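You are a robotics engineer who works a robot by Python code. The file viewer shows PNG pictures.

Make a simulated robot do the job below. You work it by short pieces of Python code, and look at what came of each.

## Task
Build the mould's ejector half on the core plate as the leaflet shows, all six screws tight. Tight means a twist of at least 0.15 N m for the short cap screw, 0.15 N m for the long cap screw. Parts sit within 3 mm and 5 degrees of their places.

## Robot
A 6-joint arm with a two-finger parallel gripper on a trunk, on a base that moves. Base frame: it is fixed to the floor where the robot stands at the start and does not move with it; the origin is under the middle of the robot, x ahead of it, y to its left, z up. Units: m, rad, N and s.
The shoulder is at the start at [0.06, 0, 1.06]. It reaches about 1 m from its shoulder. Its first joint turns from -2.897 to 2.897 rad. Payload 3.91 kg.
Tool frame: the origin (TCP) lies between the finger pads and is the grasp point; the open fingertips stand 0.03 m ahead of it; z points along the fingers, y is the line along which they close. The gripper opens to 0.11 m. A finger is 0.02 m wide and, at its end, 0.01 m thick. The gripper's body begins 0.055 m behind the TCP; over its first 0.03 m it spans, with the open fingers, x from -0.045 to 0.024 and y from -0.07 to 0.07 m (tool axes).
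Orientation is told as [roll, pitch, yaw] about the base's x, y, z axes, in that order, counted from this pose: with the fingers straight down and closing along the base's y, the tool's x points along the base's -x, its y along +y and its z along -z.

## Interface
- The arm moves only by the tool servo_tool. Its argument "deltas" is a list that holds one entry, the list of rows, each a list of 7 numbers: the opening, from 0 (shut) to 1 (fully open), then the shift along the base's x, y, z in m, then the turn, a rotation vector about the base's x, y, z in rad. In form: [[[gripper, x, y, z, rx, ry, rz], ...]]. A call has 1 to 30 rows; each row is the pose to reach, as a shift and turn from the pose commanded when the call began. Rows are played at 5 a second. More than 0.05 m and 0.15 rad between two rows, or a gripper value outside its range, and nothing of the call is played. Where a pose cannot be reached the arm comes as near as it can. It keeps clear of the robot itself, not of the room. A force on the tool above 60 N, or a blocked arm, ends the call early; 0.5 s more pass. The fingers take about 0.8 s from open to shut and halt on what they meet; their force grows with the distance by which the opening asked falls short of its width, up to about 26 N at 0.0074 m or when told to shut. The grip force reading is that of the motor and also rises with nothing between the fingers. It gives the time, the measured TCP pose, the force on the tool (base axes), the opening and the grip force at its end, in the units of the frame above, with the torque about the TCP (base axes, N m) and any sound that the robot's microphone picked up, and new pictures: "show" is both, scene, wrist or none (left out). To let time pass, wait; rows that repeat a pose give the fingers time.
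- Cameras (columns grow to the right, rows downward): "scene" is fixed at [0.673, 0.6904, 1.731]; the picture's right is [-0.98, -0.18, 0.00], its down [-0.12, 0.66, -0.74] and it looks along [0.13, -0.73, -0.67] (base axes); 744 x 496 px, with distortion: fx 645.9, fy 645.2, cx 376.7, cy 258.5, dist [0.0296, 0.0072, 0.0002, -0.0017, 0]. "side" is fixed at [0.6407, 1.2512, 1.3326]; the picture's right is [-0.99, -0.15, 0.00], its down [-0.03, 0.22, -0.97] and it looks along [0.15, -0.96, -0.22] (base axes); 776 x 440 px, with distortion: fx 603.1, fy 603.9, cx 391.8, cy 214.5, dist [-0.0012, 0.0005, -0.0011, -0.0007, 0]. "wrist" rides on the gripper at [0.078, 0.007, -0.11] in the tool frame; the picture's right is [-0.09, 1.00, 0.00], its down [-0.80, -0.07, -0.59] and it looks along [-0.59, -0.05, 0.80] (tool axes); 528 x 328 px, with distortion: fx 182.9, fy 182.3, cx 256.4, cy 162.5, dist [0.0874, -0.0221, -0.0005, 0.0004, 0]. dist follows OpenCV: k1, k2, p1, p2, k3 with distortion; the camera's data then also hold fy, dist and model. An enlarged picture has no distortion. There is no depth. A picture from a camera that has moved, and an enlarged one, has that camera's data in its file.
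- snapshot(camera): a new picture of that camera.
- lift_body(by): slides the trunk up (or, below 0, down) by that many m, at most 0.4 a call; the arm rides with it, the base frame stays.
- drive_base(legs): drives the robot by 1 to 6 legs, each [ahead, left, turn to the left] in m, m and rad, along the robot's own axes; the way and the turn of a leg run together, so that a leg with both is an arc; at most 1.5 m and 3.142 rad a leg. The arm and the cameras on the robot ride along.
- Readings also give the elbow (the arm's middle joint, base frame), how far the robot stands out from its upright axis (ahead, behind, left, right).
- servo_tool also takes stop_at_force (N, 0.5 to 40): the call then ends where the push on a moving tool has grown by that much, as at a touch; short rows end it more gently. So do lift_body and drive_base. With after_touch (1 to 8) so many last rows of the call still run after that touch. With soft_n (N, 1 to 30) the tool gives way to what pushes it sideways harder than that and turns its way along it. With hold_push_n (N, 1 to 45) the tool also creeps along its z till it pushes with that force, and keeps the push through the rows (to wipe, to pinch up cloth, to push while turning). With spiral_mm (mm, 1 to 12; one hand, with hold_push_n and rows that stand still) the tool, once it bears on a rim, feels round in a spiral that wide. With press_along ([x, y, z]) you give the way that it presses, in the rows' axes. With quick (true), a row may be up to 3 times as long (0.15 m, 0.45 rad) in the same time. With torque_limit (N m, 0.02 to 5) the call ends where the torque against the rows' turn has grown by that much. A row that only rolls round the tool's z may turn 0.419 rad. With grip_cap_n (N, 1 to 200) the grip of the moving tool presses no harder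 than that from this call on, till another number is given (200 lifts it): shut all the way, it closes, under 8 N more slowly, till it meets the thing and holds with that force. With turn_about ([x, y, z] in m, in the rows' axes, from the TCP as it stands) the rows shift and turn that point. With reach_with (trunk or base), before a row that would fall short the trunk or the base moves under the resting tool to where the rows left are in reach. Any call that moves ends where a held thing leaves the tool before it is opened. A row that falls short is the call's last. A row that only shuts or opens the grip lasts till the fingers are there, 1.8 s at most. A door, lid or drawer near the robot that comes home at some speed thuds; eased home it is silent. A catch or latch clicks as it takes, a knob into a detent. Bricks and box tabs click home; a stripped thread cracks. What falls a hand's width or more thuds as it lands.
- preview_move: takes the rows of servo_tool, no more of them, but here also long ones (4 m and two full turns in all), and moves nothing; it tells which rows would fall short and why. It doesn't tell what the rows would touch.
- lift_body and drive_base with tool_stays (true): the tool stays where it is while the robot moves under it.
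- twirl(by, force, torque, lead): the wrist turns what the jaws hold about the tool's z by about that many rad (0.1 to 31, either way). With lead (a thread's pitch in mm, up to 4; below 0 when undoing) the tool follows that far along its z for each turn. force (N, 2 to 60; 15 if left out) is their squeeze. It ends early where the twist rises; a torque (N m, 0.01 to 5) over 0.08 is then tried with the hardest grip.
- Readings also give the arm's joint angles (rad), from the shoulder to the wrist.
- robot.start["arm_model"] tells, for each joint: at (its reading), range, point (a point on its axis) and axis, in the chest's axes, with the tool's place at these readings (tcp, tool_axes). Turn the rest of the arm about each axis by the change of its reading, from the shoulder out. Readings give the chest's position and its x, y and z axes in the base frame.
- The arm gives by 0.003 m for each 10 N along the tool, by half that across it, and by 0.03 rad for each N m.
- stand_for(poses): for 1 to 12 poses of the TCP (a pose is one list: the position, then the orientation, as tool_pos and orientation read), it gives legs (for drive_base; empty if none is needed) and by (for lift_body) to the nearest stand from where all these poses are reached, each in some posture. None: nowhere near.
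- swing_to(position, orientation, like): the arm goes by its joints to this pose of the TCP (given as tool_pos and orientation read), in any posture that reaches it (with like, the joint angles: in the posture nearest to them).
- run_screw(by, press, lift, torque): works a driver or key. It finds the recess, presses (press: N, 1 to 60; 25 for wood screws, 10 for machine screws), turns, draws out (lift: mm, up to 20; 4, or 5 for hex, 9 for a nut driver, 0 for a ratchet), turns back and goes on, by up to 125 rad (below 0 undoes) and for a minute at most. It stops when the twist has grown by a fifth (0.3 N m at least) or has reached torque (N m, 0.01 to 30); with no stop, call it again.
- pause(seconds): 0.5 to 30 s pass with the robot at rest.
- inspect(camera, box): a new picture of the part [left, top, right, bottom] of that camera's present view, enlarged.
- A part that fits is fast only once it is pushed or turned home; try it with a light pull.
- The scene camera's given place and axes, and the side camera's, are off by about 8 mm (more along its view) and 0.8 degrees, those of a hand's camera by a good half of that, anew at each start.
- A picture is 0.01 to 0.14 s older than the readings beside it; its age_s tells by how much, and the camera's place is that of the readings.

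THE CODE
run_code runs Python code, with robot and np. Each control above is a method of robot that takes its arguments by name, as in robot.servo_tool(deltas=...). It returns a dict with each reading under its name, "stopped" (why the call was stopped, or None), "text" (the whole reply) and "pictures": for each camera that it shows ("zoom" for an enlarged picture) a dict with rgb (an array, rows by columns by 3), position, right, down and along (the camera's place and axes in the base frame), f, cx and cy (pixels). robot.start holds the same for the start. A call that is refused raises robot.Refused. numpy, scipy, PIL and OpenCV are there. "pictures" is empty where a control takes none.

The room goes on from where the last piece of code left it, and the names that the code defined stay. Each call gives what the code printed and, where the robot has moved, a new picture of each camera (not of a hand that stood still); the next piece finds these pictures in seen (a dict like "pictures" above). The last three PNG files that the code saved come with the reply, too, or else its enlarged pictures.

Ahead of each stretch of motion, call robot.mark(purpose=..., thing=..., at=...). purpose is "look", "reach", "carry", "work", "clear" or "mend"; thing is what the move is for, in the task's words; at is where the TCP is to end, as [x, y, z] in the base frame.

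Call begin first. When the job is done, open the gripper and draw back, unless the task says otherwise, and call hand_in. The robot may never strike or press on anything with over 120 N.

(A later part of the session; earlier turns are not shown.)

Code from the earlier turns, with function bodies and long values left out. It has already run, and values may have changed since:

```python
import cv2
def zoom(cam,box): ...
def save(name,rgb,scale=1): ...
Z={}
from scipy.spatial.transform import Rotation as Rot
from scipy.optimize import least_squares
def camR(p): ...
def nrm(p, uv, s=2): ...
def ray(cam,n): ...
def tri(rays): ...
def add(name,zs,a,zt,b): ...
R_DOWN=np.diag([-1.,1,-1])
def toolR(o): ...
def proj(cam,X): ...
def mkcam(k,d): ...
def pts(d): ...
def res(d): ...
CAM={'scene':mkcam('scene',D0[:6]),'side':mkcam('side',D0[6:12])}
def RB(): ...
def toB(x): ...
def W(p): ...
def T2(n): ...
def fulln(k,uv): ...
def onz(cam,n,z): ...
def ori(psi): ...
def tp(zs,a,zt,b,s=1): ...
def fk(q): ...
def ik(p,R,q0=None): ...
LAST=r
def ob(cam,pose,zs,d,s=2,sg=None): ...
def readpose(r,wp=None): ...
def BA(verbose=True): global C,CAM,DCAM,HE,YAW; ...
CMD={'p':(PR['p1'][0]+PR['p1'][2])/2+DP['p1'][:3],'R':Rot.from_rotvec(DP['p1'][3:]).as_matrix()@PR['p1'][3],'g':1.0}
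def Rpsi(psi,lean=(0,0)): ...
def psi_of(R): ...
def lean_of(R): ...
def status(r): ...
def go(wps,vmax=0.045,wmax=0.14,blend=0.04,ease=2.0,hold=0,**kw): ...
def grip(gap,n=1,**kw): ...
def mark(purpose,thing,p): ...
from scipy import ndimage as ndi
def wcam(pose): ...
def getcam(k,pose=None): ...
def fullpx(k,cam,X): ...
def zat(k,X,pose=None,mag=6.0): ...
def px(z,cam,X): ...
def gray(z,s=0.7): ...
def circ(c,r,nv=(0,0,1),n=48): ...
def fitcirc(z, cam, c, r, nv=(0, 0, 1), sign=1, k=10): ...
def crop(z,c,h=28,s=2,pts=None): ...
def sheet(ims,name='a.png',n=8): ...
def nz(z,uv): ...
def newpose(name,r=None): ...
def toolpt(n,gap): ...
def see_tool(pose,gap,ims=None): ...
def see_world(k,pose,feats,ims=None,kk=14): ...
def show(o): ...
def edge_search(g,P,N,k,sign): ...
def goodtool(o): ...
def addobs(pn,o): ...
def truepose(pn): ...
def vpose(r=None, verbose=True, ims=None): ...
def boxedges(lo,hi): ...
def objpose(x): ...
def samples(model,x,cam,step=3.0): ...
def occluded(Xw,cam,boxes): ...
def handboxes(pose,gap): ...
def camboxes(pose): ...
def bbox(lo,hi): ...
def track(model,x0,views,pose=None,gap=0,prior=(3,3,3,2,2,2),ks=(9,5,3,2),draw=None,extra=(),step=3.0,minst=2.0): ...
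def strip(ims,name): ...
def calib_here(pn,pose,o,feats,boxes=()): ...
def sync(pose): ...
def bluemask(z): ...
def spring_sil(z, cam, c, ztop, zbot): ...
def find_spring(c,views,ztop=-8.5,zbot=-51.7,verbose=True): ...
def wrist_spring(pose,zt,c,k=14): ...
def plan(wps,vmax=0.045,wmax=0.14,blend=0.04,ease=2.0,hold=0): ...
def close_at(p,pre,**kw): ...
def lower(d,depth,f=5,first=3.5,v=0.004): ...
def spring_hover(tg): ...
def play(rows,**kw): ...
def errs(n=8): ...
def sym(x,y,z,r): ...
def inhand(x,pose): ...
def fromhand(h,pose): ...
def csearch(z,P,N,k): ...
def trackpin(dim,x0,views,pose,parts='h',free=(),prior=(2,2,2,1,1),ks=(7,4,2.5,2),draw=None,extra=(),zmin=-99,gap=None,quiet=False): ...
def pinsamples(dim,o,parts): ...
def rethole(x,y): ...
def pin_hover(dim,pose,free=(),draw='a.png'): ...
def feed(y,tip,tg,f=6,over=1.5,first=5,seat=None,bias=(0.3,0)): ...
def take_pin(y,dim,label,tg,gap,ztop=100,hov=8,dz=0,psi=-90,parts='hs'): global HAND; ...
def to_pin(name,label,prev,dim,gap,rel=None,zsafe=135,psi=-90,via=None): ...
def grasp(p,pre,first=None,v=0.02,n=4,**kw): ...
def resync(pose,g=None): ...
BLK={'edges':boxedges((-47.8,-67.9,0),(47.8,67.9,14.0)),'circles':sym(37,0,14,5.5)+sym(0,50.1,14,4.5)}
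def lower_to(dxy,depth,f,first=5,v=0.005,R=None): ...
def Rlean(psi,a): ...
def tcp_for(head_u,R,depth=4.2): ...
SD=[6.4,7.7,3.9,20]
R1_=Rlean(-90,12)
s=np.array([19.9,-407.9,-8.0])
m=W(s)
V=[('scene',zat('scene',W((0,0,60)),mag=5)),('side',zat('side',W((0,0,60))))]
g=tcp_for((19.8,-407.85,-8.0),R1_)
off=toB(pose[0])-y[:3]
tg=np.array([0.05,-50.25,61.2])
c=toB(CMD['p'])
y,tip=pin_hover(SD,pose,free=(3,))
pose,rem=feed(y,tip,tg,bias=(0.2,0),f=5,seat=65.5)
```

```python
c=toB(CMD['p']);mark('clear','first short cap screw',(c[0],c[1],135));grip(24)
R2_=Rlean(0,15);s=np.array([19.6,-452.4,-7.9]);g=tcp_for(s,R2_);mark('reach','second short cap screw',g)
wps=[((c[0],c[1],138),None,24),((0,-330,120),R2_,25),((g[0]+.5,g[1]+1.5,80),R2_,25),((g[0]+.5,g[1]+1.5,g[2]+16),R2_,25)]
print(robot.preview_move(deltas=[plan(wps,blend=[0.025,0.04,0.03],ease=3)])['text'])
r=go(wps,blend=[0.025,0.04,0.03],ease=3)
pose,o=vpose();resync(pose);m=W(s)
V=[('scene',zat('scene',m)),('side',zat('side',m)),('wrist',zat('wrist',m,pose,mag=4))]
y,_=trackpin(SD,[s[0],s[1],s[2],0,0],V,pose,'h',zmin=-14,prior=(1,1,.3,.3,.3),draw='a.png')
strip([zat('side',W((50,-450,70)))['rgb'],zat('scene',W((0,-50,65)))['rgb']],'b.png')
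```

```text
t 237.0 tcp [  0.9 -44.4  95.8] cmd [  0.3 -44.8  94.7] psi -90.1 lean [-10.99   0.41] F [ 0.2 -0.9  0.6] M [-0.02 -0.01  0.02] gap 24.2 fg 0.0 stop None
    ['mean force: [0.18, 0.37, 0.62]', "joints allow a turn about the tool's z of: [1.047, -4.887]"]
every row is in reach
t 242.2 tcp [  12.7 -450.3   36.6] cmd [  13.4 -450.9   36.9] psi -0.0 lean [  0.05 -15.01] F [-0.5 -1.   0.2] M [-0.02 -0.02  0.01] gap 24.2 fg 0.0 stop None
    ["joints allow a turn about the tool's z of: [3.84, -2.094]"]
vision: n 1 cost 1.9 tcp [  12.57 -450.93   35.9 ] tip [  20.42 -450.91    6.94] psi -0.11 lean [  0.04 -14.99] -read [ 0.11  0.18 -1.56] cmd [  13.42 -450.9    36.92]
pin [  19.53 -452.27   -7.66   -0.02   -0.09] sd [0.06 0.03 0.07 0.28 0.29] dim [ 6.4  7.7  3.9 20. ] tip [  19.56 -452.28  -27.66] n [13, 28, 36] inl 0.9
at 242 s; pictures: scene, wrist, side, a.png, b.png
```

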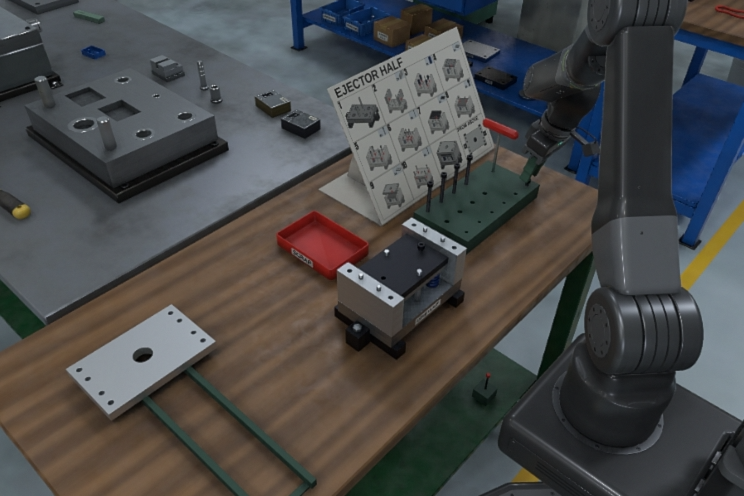

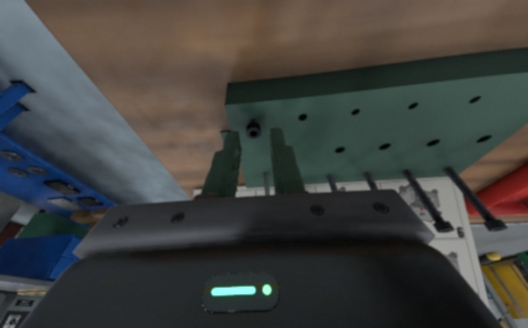

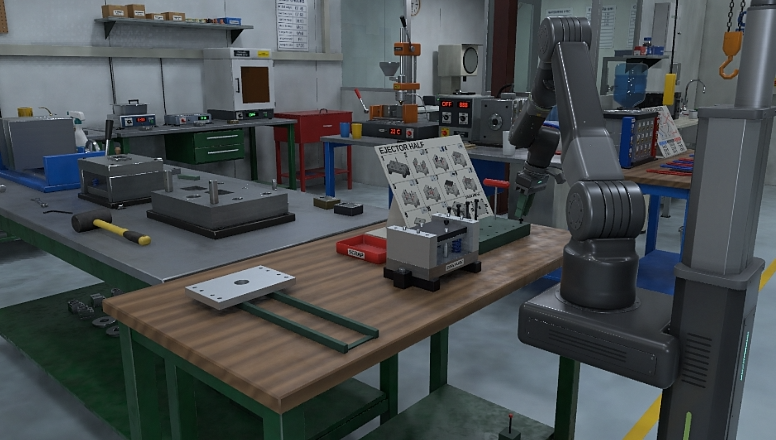

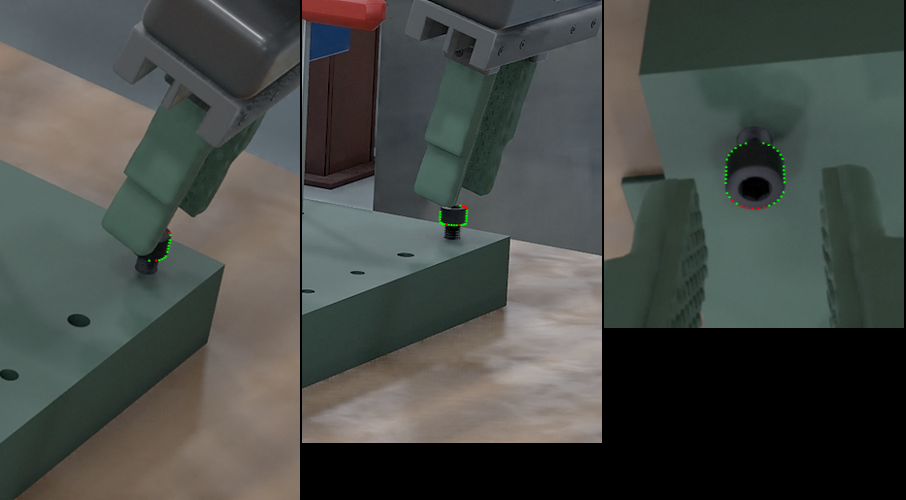

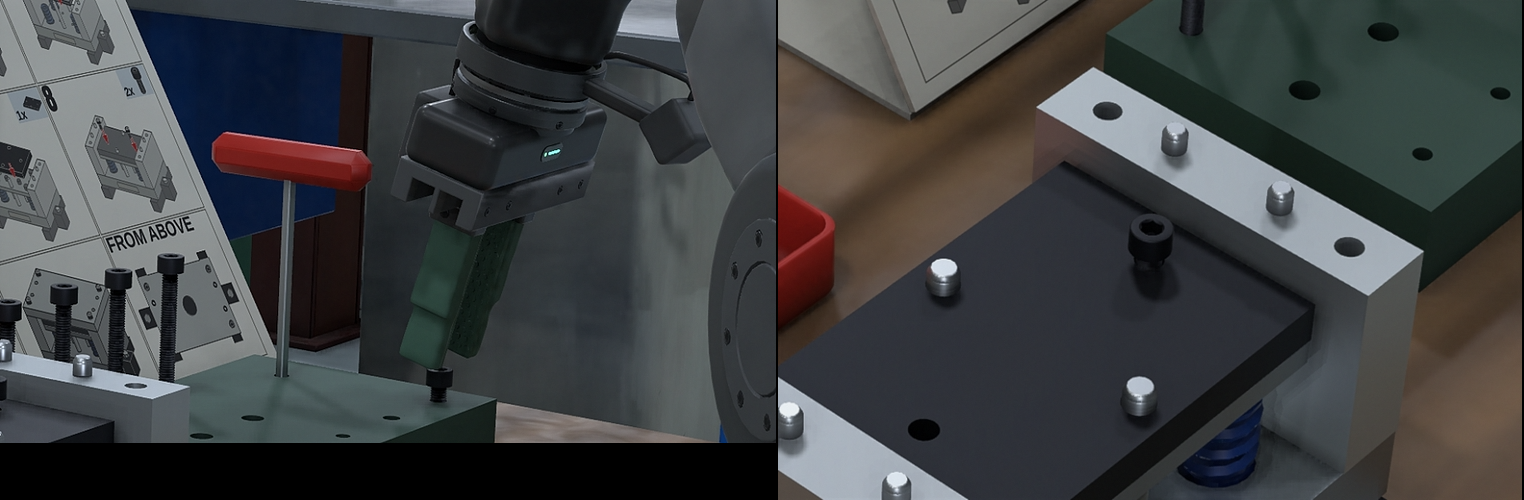

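```python
g=tcp_for((19.55,-452.3,-7.9),R2_)
pose=grasp(g,22)
assert 11<LAST['finger_gap']*1e3<13.5
y,_=trackpin(SD,[19.55,-452.3,-7.9,0,0],[(k,zat(k,m,pose,mag=4 if k=='wrist' else 6)) for k in('scene','side','wrist')],pose,'hs',zmin=-15,prior=(1,1,.3,.5,.5))
HAND=inhand(np.r_[y[:5],0],pose);R3_=Rlean(-90,15);off=-(R3_@HAND[0])@RB()*1e3;print(off)
tg=np.array([0.05,49.9,61.2]);mark('carry','second short cap screw',tg+off+[0,0,5])
c=toB(CMD['p'])
r=go([((c[0],c[1],95),None,None),((5,-180,122+off[2]),Rlean(-60,15),None),((tg[0]+off[0],tg[1]+off[1]-1.4,122+off[2]),R3_,None),((tg[0]+off[0],tg[1]+off[1]-1.4,90+off[2]),R3_,None)],blend=[0.035,0.04,0.015],ease=3)
pose,o=vpose();resync(pose)
def pin_hover(dim,pose,free=(),draw='a.png',pr=2):
    x0=fromhand(HAND,pose);p_,R_=pose[0]+pose[1]@HAND[0],RB().T@pose[1]@HAND[1];zz=R_[:,2];x0[3:5]=np.degrees([-zz[1],zz[0]]);x0[5]=0;m=W(x0[:3]-[0,0,dim[3]*0.55])
    V=[('scene',zat('scene',m)),('side',zat('side',m)),('wrist',zat('wrist',m+[0,0,0.01],pose,mag=4))]
    print('pred',x0.round(2));return trackpin(dim,x0,V,pose,'hst',free=free,prior=(1,1,1,pr,pr),draw=draw,ks=(9,6,4,2.5,2))
y,tip=pin_hover(SD,pose,pr=0.7)
```

```text
t 243.9 tcp [  12.9 -452.5   21.8] cmd [  12.9 -452.3   20.9] psi -0.2 lean [  0.16 -14.84] F [ 0.5 -0.8 -0.2] M [0.01 0.02 0.02] gap 11.4 fg 26.3 stop None
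    ["joints allow a turn about the tool's z of: [3.84, -2.094]"]
vision: n 1 cost 0.5 tcp [  12.48 -452.79   21.54] tip [  20.33 -452.66   -7.42] psi -0.23 lean [  0.25 -15.  ] -read [-0.15  0.02 -0.6 ] cmd [  12.87 -452.3    20.92]
pin [  19.76 -452.7    -7.43    0.15   -0.22] sd [0.29 0.08 0.26 0.48 0.49] dim [ 6.4  7.7  3.9 20. ] tip [  19.84 -452.65  -27.42] n [0, 1, 22] inl 0.83
[ 0.0411  7.1973 28.9846]
t 249.0 tcp [  0.9  57.5 116.1] cmd [  0.1  55.7 119. ] psi -89.9 lean [-14.84   0.12] F [-0.2 -0.6  0.3] M [-0.04  0.    0.02] gap 11.4 fg 25.5 stop None
    ["joints allow a turn about the tool's z of: [0.698, -5.236]"]
vision: n 5 cost 1.3 tcp [  1.05  57.03 116.85] tip [ 1.05 49.23 87.88] psi -89.83 lean [-14.9   0. ] -read [0.6  0.34 0.67] cmd [  0.09  55.7  118.98]
pred [ 1.01 49.8  87.88 -0.12  0.22  0.  ]
pin [ 0.97 50.49 88.33 -1.35 -0.23] sd [0.04 0.06 0.08 0.19 0.2 ] dim [ 6.4  7.7  3.9 20. ] tip [ 1.05 50.02 68.33] n [23, 35, 36] inl 0.77
at 249 s; pictures: scene, wrist, side, a.png
```

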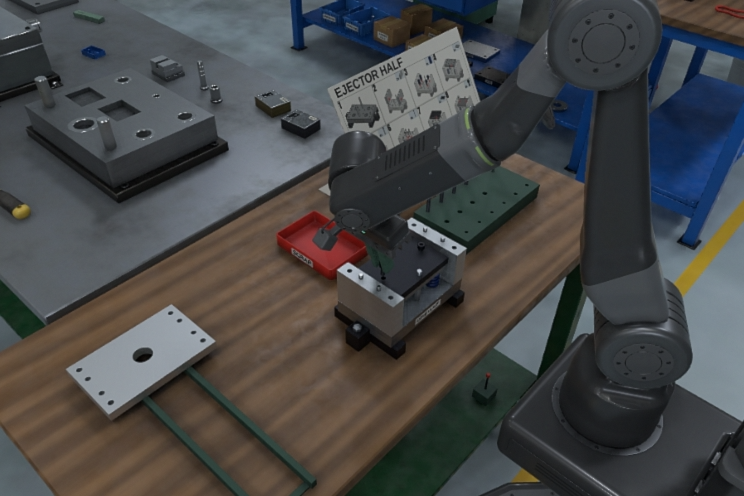

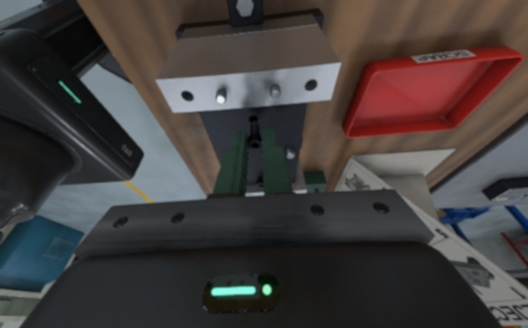

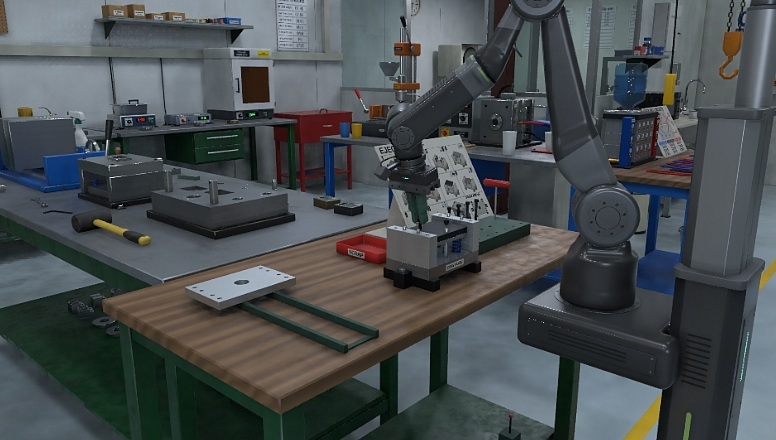

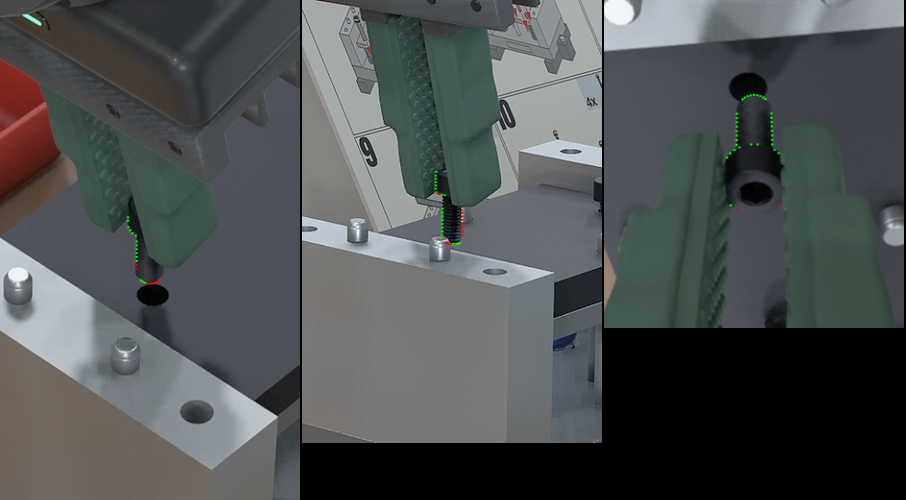

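```python
y[3]*=0.6;tip[1]=y[1]+np.radians(y[3])*20
HAND=inhand(np.r_[y[:5],0],pose)
pose,rem=feed(y,tip,tg,bias=(0.2,0),f=5,seat=65.5,first=4)
def redmask(z):
    a=z['rgb'].astype(float);return ndi.binary_fill_holes(ndi.binary_opening((a[...,0]>1.7*a[...,1])&(a[...,0]>1.7*a[...,2])&(a[...,0]>45),iterations=1))
def handle_pts(x,dim):
    # octagonal bar along the object's x, tapered ends; dim: r (across flats/2), half length, taper length, end r
    r,hl,tl,re=dim;a=np.radians(22.5+45*np.arange(8));ring=np.c_[np.cos(a),np.sin(a)]/np.cos(np.pi/8)
    S=np.vstack([np.c_[np.full(8,s*xx),ring*rr] for s in(1,-1) for xx,rr in((hl,re),(hl-tl,r))]);p,R=objpose(x);return p+S@R.T/1000
def fit_handle(x0,views,dim0=(10,45,6,5),free=True):
    ang=np.linspace(0,2*np.pi,48,endpoint=False);Dn=np.c_[np.cos(ang),np.sin(ang)];T=[]
    for z,cam in views:
        m=redmask(z);lab,n=ndi.label(m);c=px(z,cam,W(x0[:3]));l=lab[int(c[1]),int(c[0])];v,u=np.nonzero(lab==l);T.append((np.c_[u,v]@Dn.T).max(0)+0.3)
    y0=np.r_[x0,dim0]
    f=lambda y:np.r_[np.concatenate([(px(z,cam,handle_pts(y[:6],y[6:]))@Dn.T).max(0)-t for (z,cam),t in zip(views,T)])/0.5,(y-y0)/np.r_[3,3,3,.5,1,5,[2 if free else 1e-3]*4]]
    s=least_squares(f,y0,loss='soft_l1');print('handle',s.x.round(2),'rms',np.sqrt((s.fun**2).mean()).round(2));return s.x
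KH=fit_handle(np.array([104.5,-445,95,0,0,0.]),[(Z['rack'],CAM['scene']),(Z['rack_s'],CAM['side'])])
KD=[0.1,0.1,3.2,100]
yk,_=trackpin(KD,[104.5,-445.3,85,0,0],[('scene',Z['rack']),('side',Z['rack_s'])],truepose('p0'),'s',free=(2,),prior=(2,2,.01,1,1),zmin=-12,draw='b.png',gap=0.11)
strip([zat(k,W(tg))['rgb'] for k in('scene','side')],'a.png')
```

```text
t 250.5 tcp [ 1.  56.6 95.4] cmd [ 0.5 56.  92.6] psi -89.9 lean [-14.23   0.18] F [0.8 0.4 1.8] M [-0.   -0.04 -0.01] gap 11.4 fg 26.2 stop None
    ["joints allow a turn about the tool's z of: [0.698, -5.236]"]
vision: n 7 cost 1.8 tcp [ 0.38 55.7  95.35] tip [ 0.37 48.19 66.3 ] psi -89.86 lean [-14.35   0.02] -read [-0.5  -0.12 -0.07] cmd [ 0.45 56.04 92.61]
head underside [ 0.29 49.44 66.76] above seat 1.26
handle [ 105.1  -445.98   94.14   -0.2    -0.94    0.11    8.69   43.44    4.66    4.79] rms 1.22
pin [ 104.7  -444.82   85.      0.24    0.09] sd [0.69 1.15 0.01 0.77 0.46] dim [  0.1    0.1    2.99 100.  ] tip [ 104.54 -444.39  -15.  ] n [115, 118] inl 0.99
at 251 s; pictures: scene, wrist, side, b.png, a.png
```

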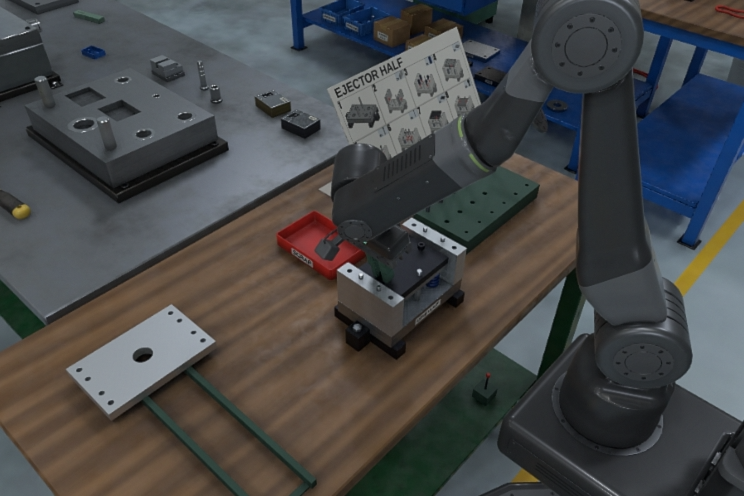

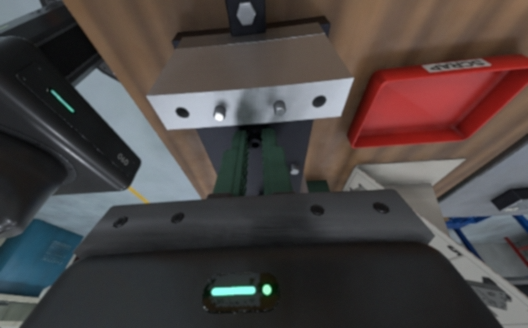

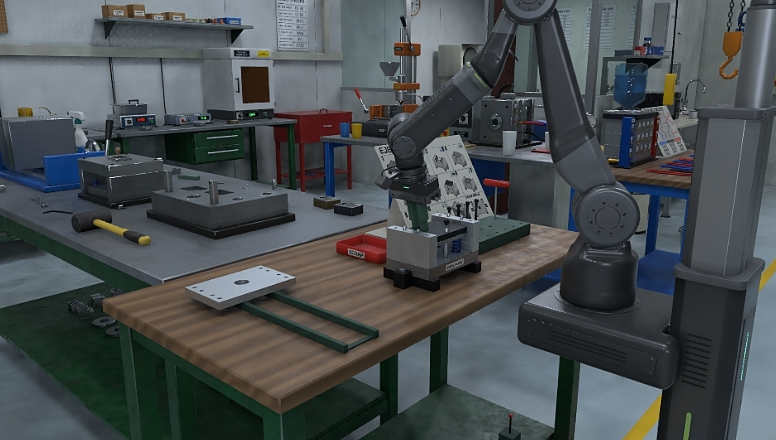

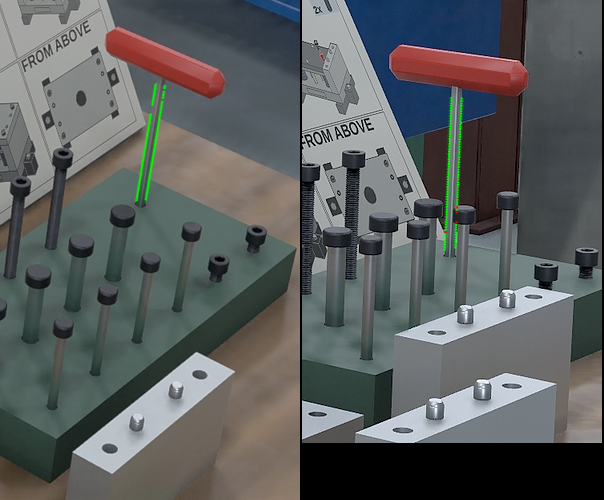

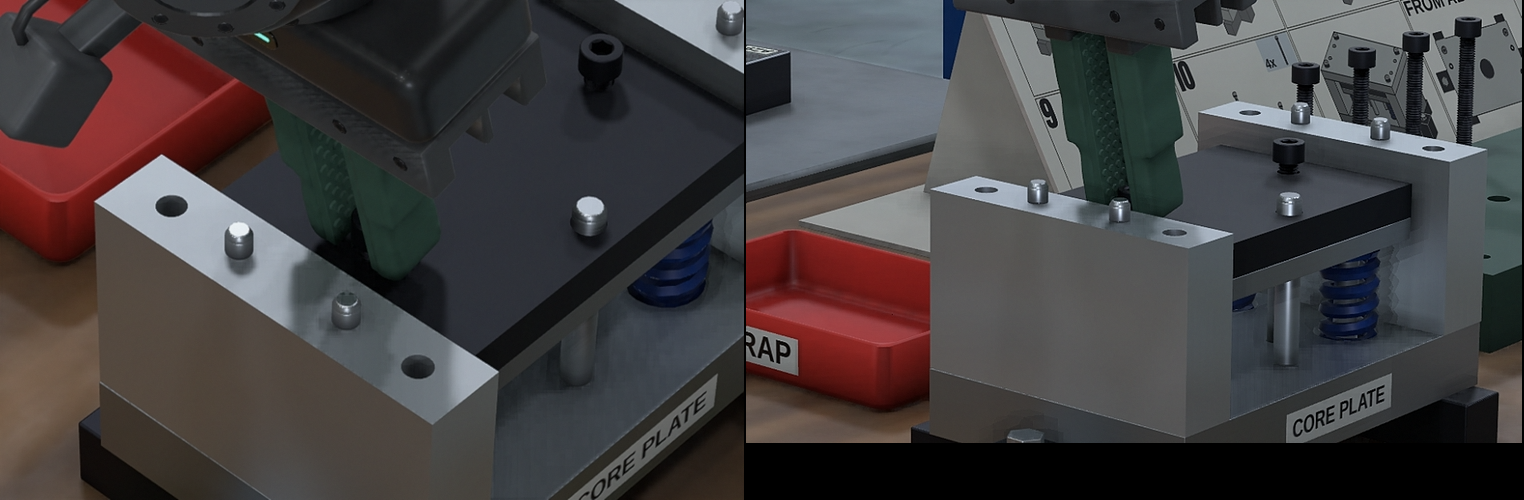

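```python
c=toB(CMD['p']);mark('clear','second short cap screw',(c[0],c[1],135));grip(24)
K0=np.array([104.7,-445.2,94.5]);mark('reach','hex key',K0+[0,0,5])
wps=[((c[0],c[1],150),None,24),((K0[0]+.5,K0[1]+1.5,175),0,36),((K0[0]+.5,K0[1]+1.5,142),0,36)]
r=go(wps,blend=[0.025,0.025],ease=3)
pose,o=vpose();resync(pose)
m=W((K0[0],K0[1],60));V=[('scene',zat('scene',m)),('side',zat('side',m)),('wrist',zat('wrist',m,pose,mag=2.5))]
yk,_=trackpin(KD,[104.6,-445,85,0,0],V,pose,'s',free=(2,),prior=(1,1,.01,1,1),zmin=-12)
strip([v[1]['rgb'] for v in V],'a.png')
def screw_top(c,k='scene',kk=6):
    z=zat(k,W(c));f=fitcirc(z,CAM[k],W(c),0.0033,k=kk);return z,f
for sy in(-1,1):
    q=(0.05,50.1*sy-0.2,66.5);ys,_=trackpin(SD,[q[0],q[1],q[2],0,0],[(k,zat(k,W(q))) for k in('scene','side')],pose,'h',prior=(1,1,1,.5,.5))
save('b.png',zat('scene',W((0,0,65)))['rgb'])
```

```text
t 251.3 tcp [ 0.9 55.5 94. ] cmd [ 0.4 55.7 95.3] psi -89.9 lean [-14.23   0.18] F [-0.7  0.9  0.2] M [-0.03  0.04 -0.02] gap 24.0 fg 0.1 stop None
    ['mean force: [0.08, 0.24, 0.73]', "joints allow a turn about the tool's z of: [0.698, -5.236]"]
t 256.2 tcp [ 105.4 -443.   139.6] cmd [ 105.2 -443.7  142. ] psi -0.1 lean [-0.   -0.06] F [ 0.8 -0.8 -1. ] M [ 0.   -0.06 -0.01] gap 34.7 fg 0.1 stop None
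    ["joints allow a turn about the tool's z of: [3.491, -2.269]"]
vision: n 7 cost 3.8 tcp [ 105.45 -444.51  140.37] tip [ 105.55 -444.55  110.37] psi -0.08 lean [-0.09 -0.2 ] -read [-0.25 -1.35  0.09] cmd [ 105.2 -443.7  142. ]
pin [ 102.54 -441.14   85.     -0.9    -0.47] sd [0.06 0.07 0.01 0.07 0.06] dim [  0.1   0.1   3.  100. ] tip [ 103.36 -442.72  -14.98] n [107, 121, 60] inl 1.0
pin [  0.15 -50.34  65.81   0.11   0.25] sd [0.12 0.15 0.09 0.42 0.44] dim [ 6.4  7.7  3.9 20. ] tip [  0.06 -50.3   45.81] n [37, 37] inl 0.77
pin [ 1.07 48.86 64.17  0.19  0.09] sd [0.15 0.18 0.13 0.47 0.46] dim [ 6.4  7.7  3.9 20. ] tip [ 1.03 48.93 44.17] n [30, 24] inl 0.69
at 256 s; pictures: scene, wrist, side, a.png, b.png
```

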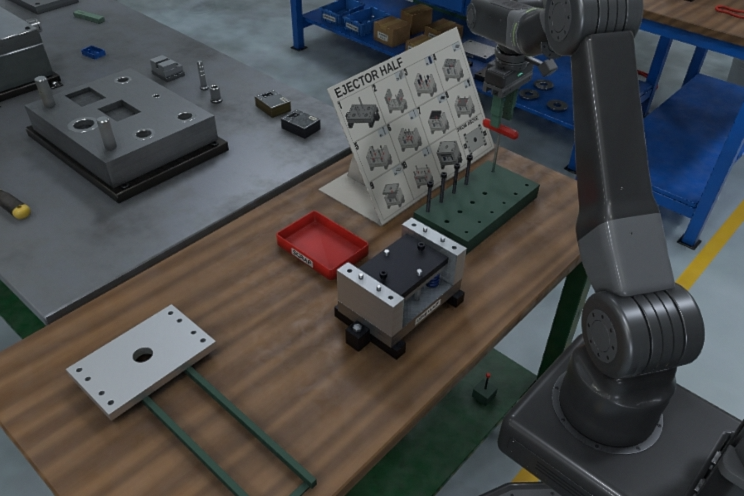

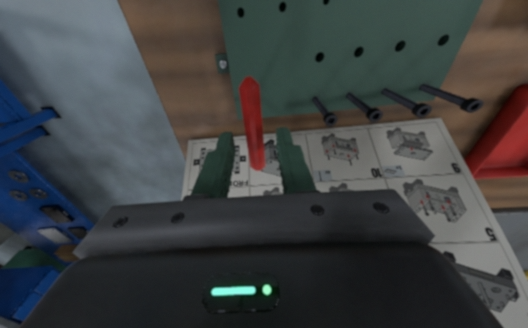

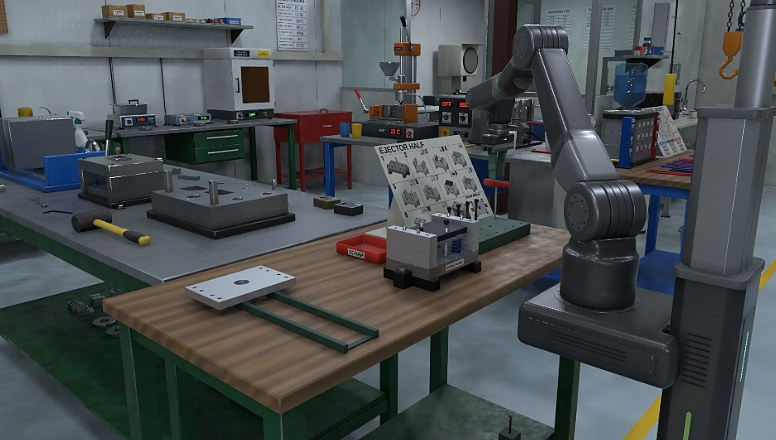

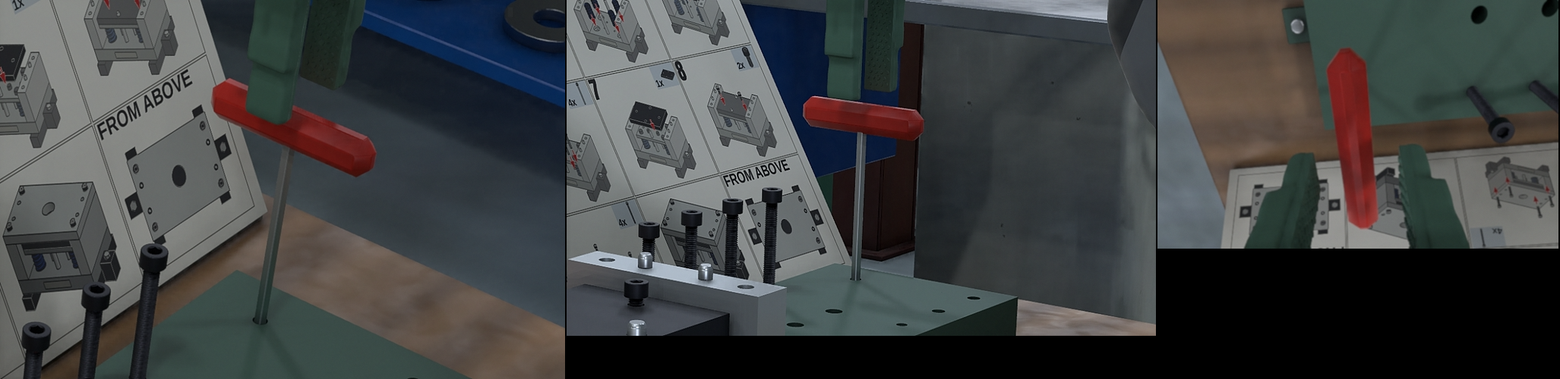

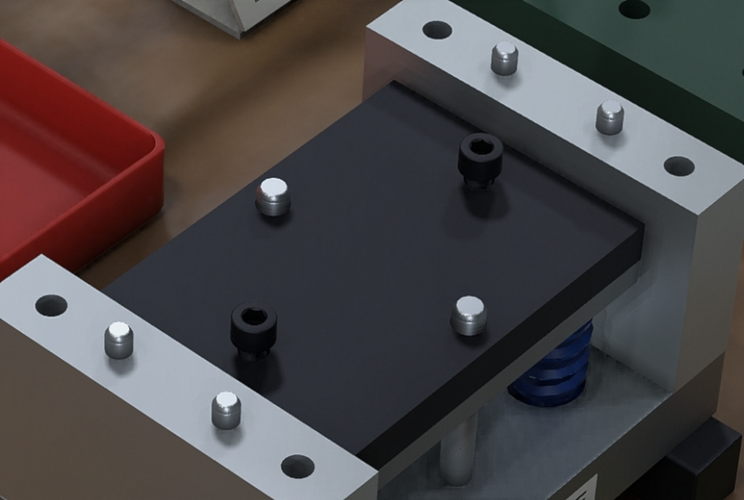

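```python
def handle_pts(x,dim):
    r,hl,tl,re=dim;a=np.radians(NG[1]+360/NG[0]*np.arange(NG[0]));ring=np.c_[np.cos(a),np.sin(a)]
    S=np.vstack([np.c_[np.full(NG[0],s*xx),ring*rr] for s in(1,-1) for xx,rr in((hl,re),(hl-tl,r))]);p,R=objpose(x);return p+S@R.T/1000
zw=zat('wrist',W(K0),pose,mag=3)
for NG in((8,22.5),(8,0),(6,30),(6,0)):
    print(NG,end=' ');KH=fit_handle(np.array([104.5,-445,95,0,0,0.]),[(Z['rack'],CAM['scene']),(Z['rack_s'],CAM['side']),(zw,wcam(pose))])
yk,_=trackpin(KD,[104.6,-445,85,0,0],V[:2],pose,'s',free=(2,),prior=(1,.2,.01,.1,1),zmin=-12)
save('a.png',zw['rgb'],2)
```

```text
(8, 22.5) handle [ 105.2  -445.73   94.16   -0.29   -0.97    0.2     8.73   44.94    6.1     3.1 ] rms 2.06
(8, 0) handle [ 105.19 -445.71   94.17   -0.06   -1.32    0.11    8.49   45.09    5.84    2.63] rms 2.35
(6, 30) handle [ 105.22 -445.88   94.05   -0.06   -1.1    -0.02    9.17   45.05    6.34    2.87] rms 2.18
(6, 0) handle [ 105.21 -445.71   94.19   -0.05   -1.18    0.17    8.42   45.16    5.47    2.66] rms 2.47
pin [ 104.72 -444.78   85.      0.05    0.13] sd [0.13 0.2  0.01 0.1  0.08] dim [  0.1    0.1    3.02 100.  ] tip [ 104.5  -444.69  -15.  ] n [104, 121] inl 1.0
at 256 s; pictures: a.png
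```

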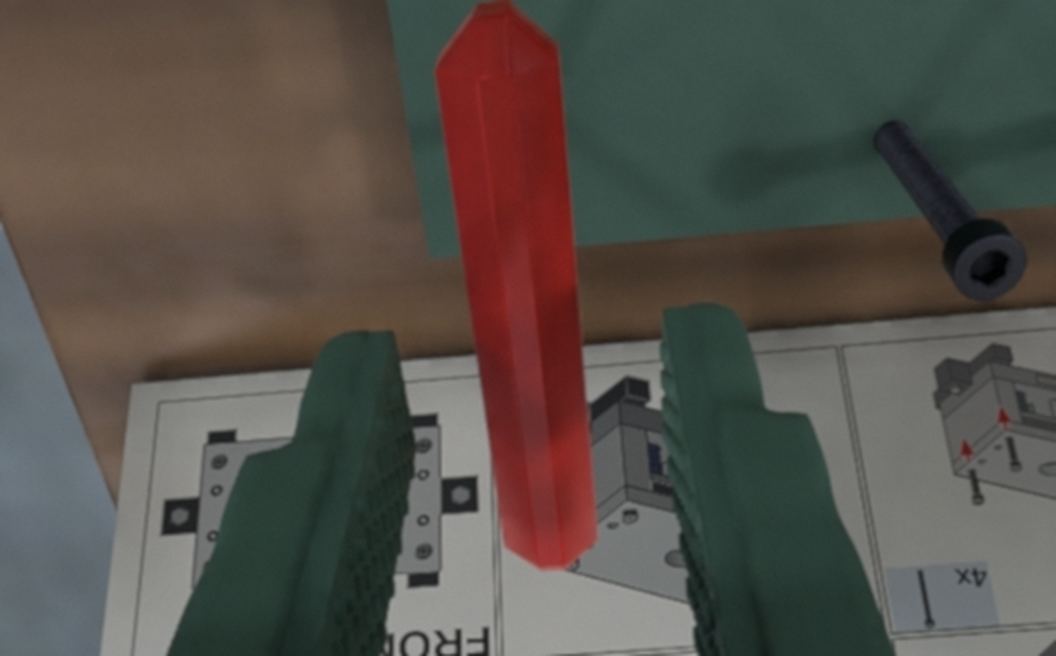

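```python
pose=grasp((104.7,-445.2,100),28,n=5)
assert 12<LAST['finger_gap']*1e3<20
m=W((K0[0],K0[1],40));V=[('scene',zat('scene',m)),('side',zat('side',m))]
yk,_=trackpin(KD,[104.6,-445,85,0,0],V,pose,'s',prior=(1,.4,.01,.3,1),zmin=-12)
KEYGRASP=(pose[0].copy(),pose[1].copy());HAND=inhand(np.r_[yk[:5],0],pose);print(HAND[0]*1e3)
S1=np.array([0.1,-50.3,73.8]);S2=np.array([0.1,49.8,73.8]);mark('carry','hex key',(S1[0],S1[1],225))
c=toB(CMD['p'])
r=go([((c[0],c[1],248),None,None),((S1[0],S1[1]-1.5,248),0,None),((S1[0],S1[1]-1.5,233),0,None)],blend=[0.04,0.01],ease=3)
pose,o=vpose();resync(pose)
m=W((S1[0],S1[1],110));V=[('scene',zat('scene',m)),('side',zat('side',m))]
strip([v[1]['rgb'] for v in V],'a.png')
```

```text
t 258.0 tcp [ 103.5 -444.3  100.4] cmd [ 104.7 -445.2  100. ] psi -0.1 lean [0.23 0.06] F [ 1.1 -0.1  0.4] M [ 0.04 -0.    0.01] gap 15.2 fg 26.2 stop None
    ["joints allow a turn about the tool's z of: [3.491, -2.269]"]
vision: n 6 cost 1.4 tcp [ 104.43 -444.42  100.35] tip [ 104.5  -444.31   70.35] psi -0.09 lean [ 0.21 -0.13] -read [ 0.27 -0.05 -0.31] cmd [ 104.7 -445.2  100. ]
pin [ 105.14 -444.78   85.      0.08    0.24] sd [0.23 0.37 0.01 0.28 0.18] dim [  0.1   0.1   3.2 100. ] tip [ 104.72 -444.64  -15.  ] n [93, 103] inl 0.83
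[-0.6732 -0.4136 15.3482]
t 262.7 tcp [  0.4 -50.9 233.1] cmd [  0.1 -51.8 233. ] psi -0.1 lean [0.11 0.06] F [ 0.4  0.  -1.2] M [-0.02  0.02  0.01] gap 15.2 fg 26.2 stop None
    ["joints allow a turn about the tool's z of: [2.793, -3.142]"]
vision: n 6 cost 1.1 tcp [  0.73 -52.47 234.15] tip [  0.78 -52.36 204.15] psi -0.14 lean [ 0.21 -0.1 ] -read [-0.41 -0.64  0.2 ] cmd [  0.1 -51.8 233. ]
at 263 s; pictures: scene, wrist, side, a.png
```

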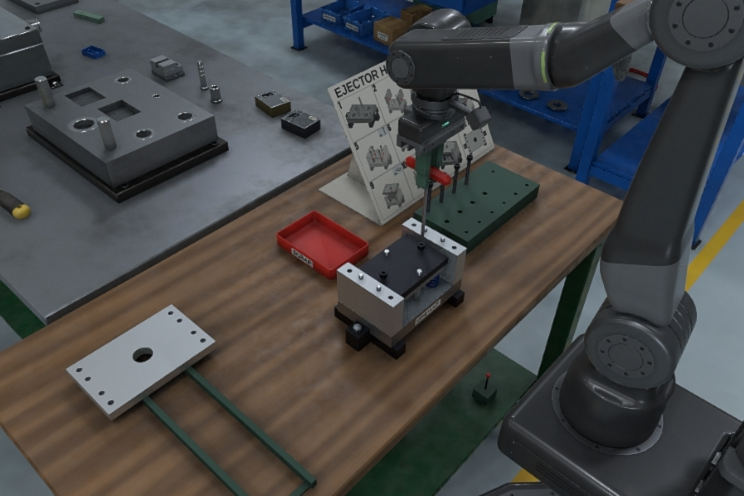

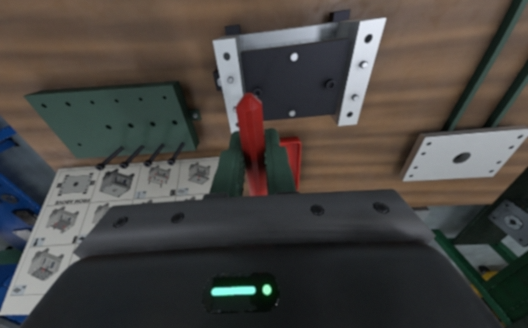

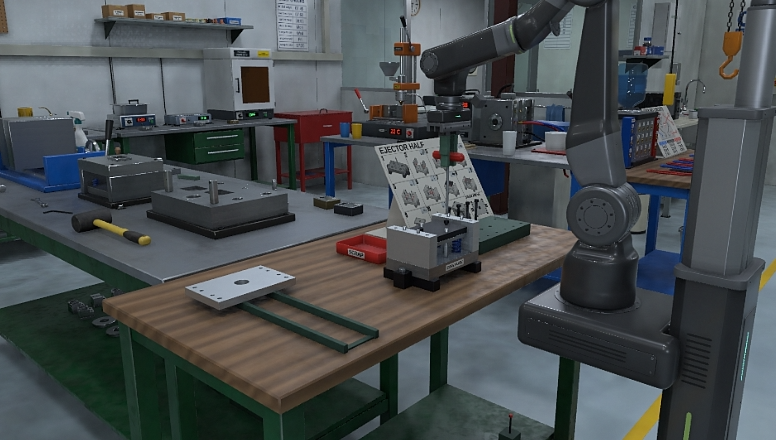

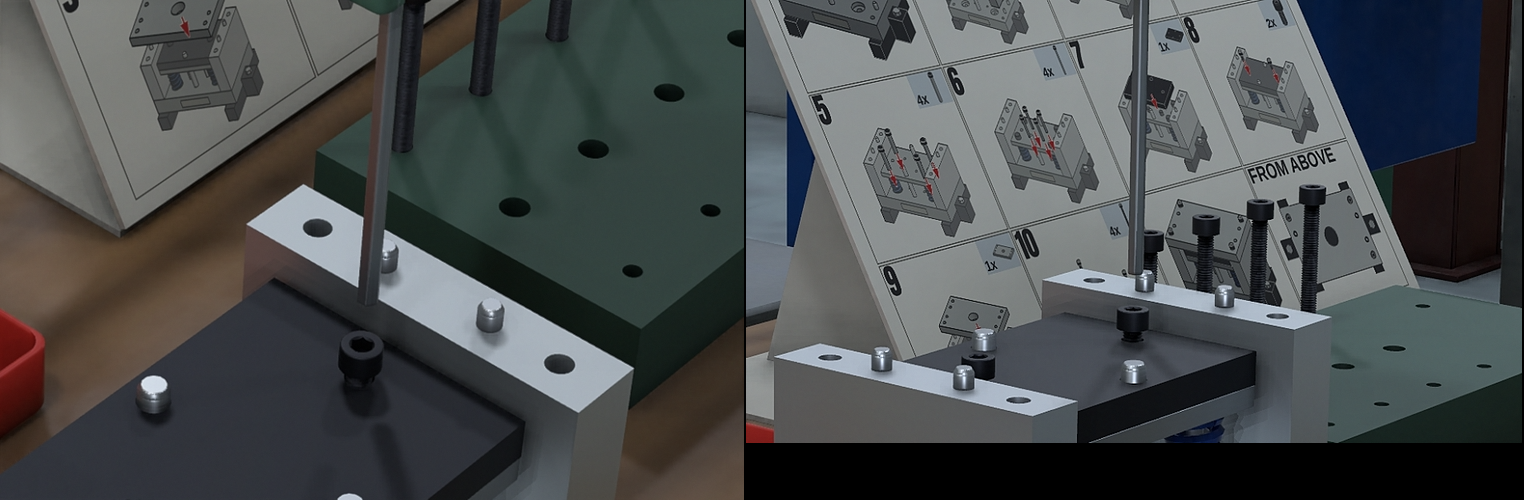

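```python
x_,e=tri([ray(CAM['scene'],nrm(V[0][1],(367.5,300),1)),ray(CAM['side'],nrm(V[1][1],(1135-746,272),1))]);print('tip',toB(x_),e)
x_,e=tri([ray(CAM['scene'],nrm(V[0][1],(361,342),1)),ray(CAM['side'],nrm(V[1][1],(1133-746,309.5),1))]);print('socket',toB(x_),e)
KD=[0.1,0.1,3.1,131]
def key_tip(pose,free=(),draw='a.png'):
    x0=fromhand(HAND,pose);zz=(RB().T@pose[1]@HAND[1])[:,2];x0[3:5]=np.degrees([-zz[1],zz[0]]);x0[5]=0;m=W(x0[:3]-[0,0,100])
    V=[('scene',zat('scene',m)),('side',zat('side',m))];print('pred',x0.round(2))
    return trackpin(KD,x0,V,pose,'st',free=free,prior=(.6,.4,.5,1,1),draw=draw,ks=(7,4,2.5,2))
yk,tip=key_tip(pose,free=(2,3))
```

```text
tip [  1.3131 -52.9634  88.3981] [np.float64(0.00013661427179802117), np.float64(0.0001366142717981342)]
socket [  1.2369 -51.744   73.0223] [np.float64(6.527683318635964e-05), np.float64(6.52768331866487e-05)]
pred [  1.43 -52.83 218.8    0.08   0.27   0.  ]
pin [  1.54 -52.86 218.8   -0.39  -0.11] sd [0.26 0.35 0.5  0.21 0.15] dim [  0.1    0.1    3.13 131.17] tip [  1.79 -53.75  87.64] n [139, 156] inl 0.93
at 263 s; pictures: a.png
```

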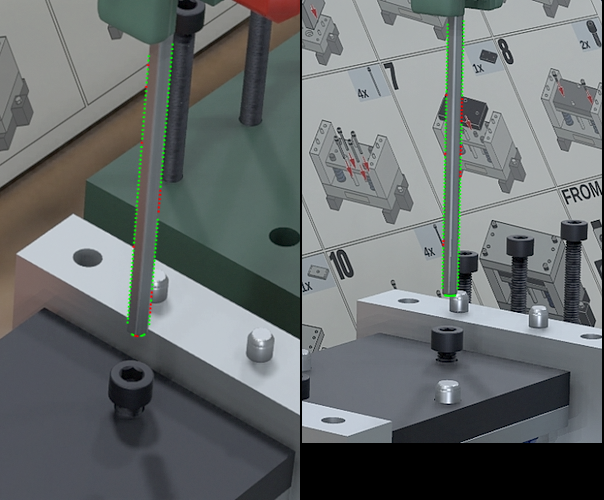

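```python
KD[3]=131.0
HAND=inhand(np.r_[1.45,-52.8,218.9,-0.15,0.0,0],pose)
def smooth_to(p,R=None,n=3):
    d=W(p)-CMD['p'];t=np.linspace(0,1,n+1)[1:];u=t*t*(3-2*t);w=np.zeros(3) if R is None else Rot.from_matrix(R@CMD['R'].T).as_rotvec()
    r=play([[float(CMD['g'])]+[float(x) for x in d*a]+[float(x) for x in w*a] for a in u]);pose,o=vpose();resync(pose);return pose
mb=toB(pose[0]);mark('work','first short cap screw',(S1[0],S1[1],214))
pose=smooth_to((mb[0]-1.2,mb[1]+2.6,mb[2]-9))
yk,tip=key_tip(pose,draw=None)
assert np.linalg.norm(tip[:2]-[0.3,-50.6])<1.5 and 77<tip[2]<83
r=robot.run_screw(by=45,press=10,lift=5,torque=0.3);LAST=r
print(r['text'])
strip([zat(k,W(S1+[0,0,10]))['rgb'] for k in('scene','side')],'a.png')
```

```text
t 263.7 tcp [ -0.4 -49.8 224.5] cmd [ -0.5 -49.9 225.1] psi -0.1 lean [0.11 0.06] F [ 0.9 -1.  -1.3] M [ 0.01  0.01 -0.02] gap 15.2 fg 25.9 stop None
    ["joints allow a turn about the tool's z of: [2.793, -3.142]"]
vision: n 8 cost 0.5 tcp [ -1.06 -49.72 224.89] tip [ -1.06 -49.65 194.89] psi -0.08 lean [0.14 0.01] -read [-0.21  0.35  0.12] cmd [ -0.47 -49.87 225.15]
pred [ -0.37 -50.07 209.64  -0.22   0.11   0.  ]
pin [ -0.19 -49.99 209.63   0.08   0.2 ] sd [0.26 0.35 0.11 0.18 0.13] dim [  0.1   0.1   3.1 131. ] tip [ -0.66 -49.81  78.64] n [131, 156] inl 0.87
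clock: 311.1
tool_pos: [0.734, -0.1604, 1.1211]
orientation: [0.001, -0.009, 0.763]
contact_force: [1.2, -0.7, 6.1]
mean force: [0.1, 0.39, 4.06]
moment: [-0.05, -0.07, 0.02]
finger_gap: 0.0152
finger_force: 25.7
joint angles: [-0.14, 0.246, 0.0, 1.649, 0.009, 1.241, -1.194]
elbow: [0.4629, 0.0321, 1.489]
trunk travel left (down, up): [-0.475, 0.065]
robot x, y, heading: [0.3607, 0.0893, -0.565]
stands out: [0.508, 0.28, 0.28, 0.28]
chest position: [0.3628, 0.0889, 1.0597]
chest axes: [[0.8431, -0.5377, -0.0002], [0.5377, 0.8431, -0.0001], [0.0002, 0.0, 1.0]]
turned: 0.0
stopped: the bit has found no recess
at 311 s; pictures: scene, wrist, side, a.png
```

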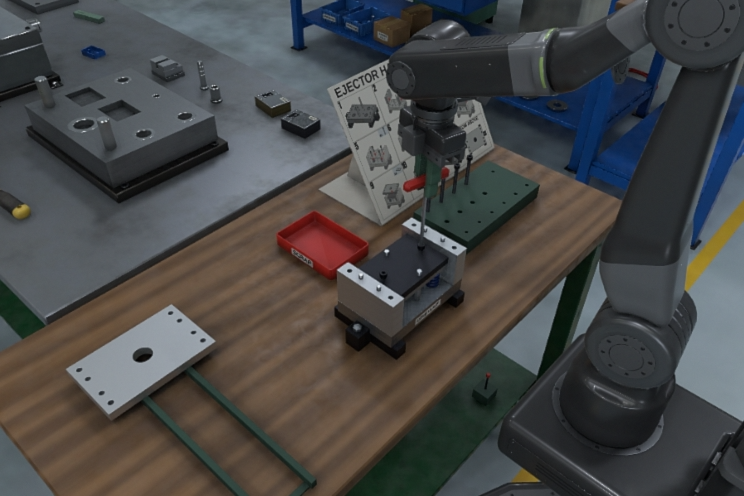

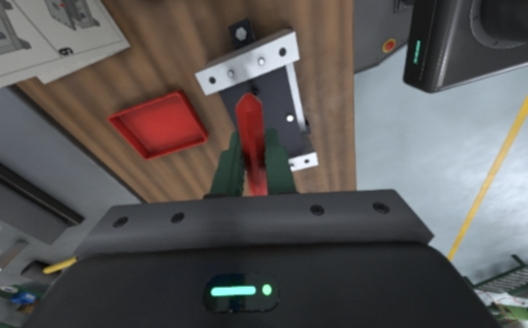

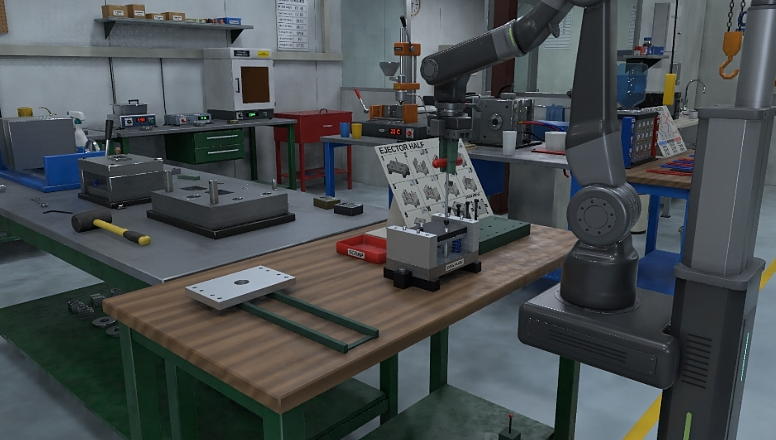

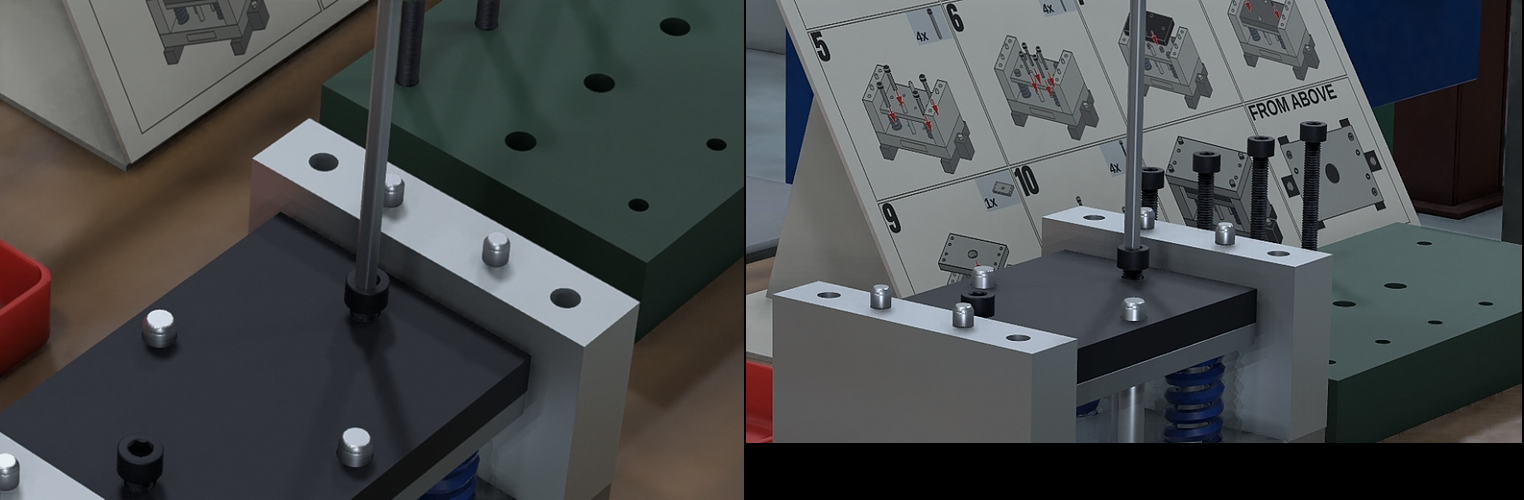

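```python
CMD['p']=np.array(LAST['tool_pos']);CMD['R']=toolR(LAST['orientation']);status(LAST)
def big(k,X,half=45,s=6,pose=None,gam=0.55):
    z=zat(k,X,pose);c=px(z,getcam(k,pose),X);M=np.array([[s,0,half*s-c[0]*s],[0,s,half*s-c[1]*s]],float)
    im=cv2.warpAffine(z['rgb'],M,(2*half*s,2*half*s),flags=cv2.INTER_CUBIC);return np.clip(255*(im/255.)**gam,0,255).astype(np.uint8)
save('a.png',np.hstack([big(k,W(S1)) for k in('scene','side')]))
save('b.png',np.hstack([big(k,W(S2)) for k in('scene','side')]))
pose,o=vpose();resync(pose,1.0)
yk,tip=key_tip(pose,draw=None)
for q in(S1,S2):
    ys,_=trackpin(SD,[q[0],q[1],q[2]-8,0,0],[(k,zat(k,W(q))) for k in('scene','side')],pose,'h',prior=(.5,.5,1,.5,.5))
```

```text
t 311.1 tcp [ -1.5 -48.9 219.2] cmd [ -1.5 -48.9 219.2] psi 75.9 lean [ 0.51 -0.07] F [1.4 0.  6.1] M [-0.01 -0.09  0.02] gap 15.2 fg 25.7 stop the bit has found no recess
    ['mean force: [0.1, 0.39, 4.06]', 'turned: 0.0', 'stopped: the bit has found no recess']
vision: n 0 cost 0.0 tcp [ -1.71 -49.61 219.17] tip [ -1.63 -49.29 189.17] psi 75.95 lean [ 0.6  -0.15] -read [0. 0. 0.] cmd [ -1.46 -48.88 219.24]
pred [ -1.13 -48.87 203.92   0.42  -0.47   0.  ]
pin [ -0.79 -48.59 204.     0.87   0.47] sd [0.26 0.35 0.12 0.17 0.13] dim [  0.1   0.1   3.1 131. ] tip [ -1.87 -46.6   73.02] n [149, 159] inl 0.86
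pin [ -0.01 -50.21  65.48  -0.01   0.26] sd [0.1  0.13 0.09 0.44 0.45] dim [ 6.4  7.7  3.9 20. ] tip [ -0.1  -50.21  45.48] n [32, 36] inl 0.75
pin [-0.23 50.38 64.5   0.14  0.16] sd [0.13 0.16 0.12 0.47 0.45] dim [ 6.4  7.7  3.9 20. ] tip [-0.28 50.43 44.5 ] n [34, 24] inl 0.64
at 311 s; pictures: a.png, b.png
```

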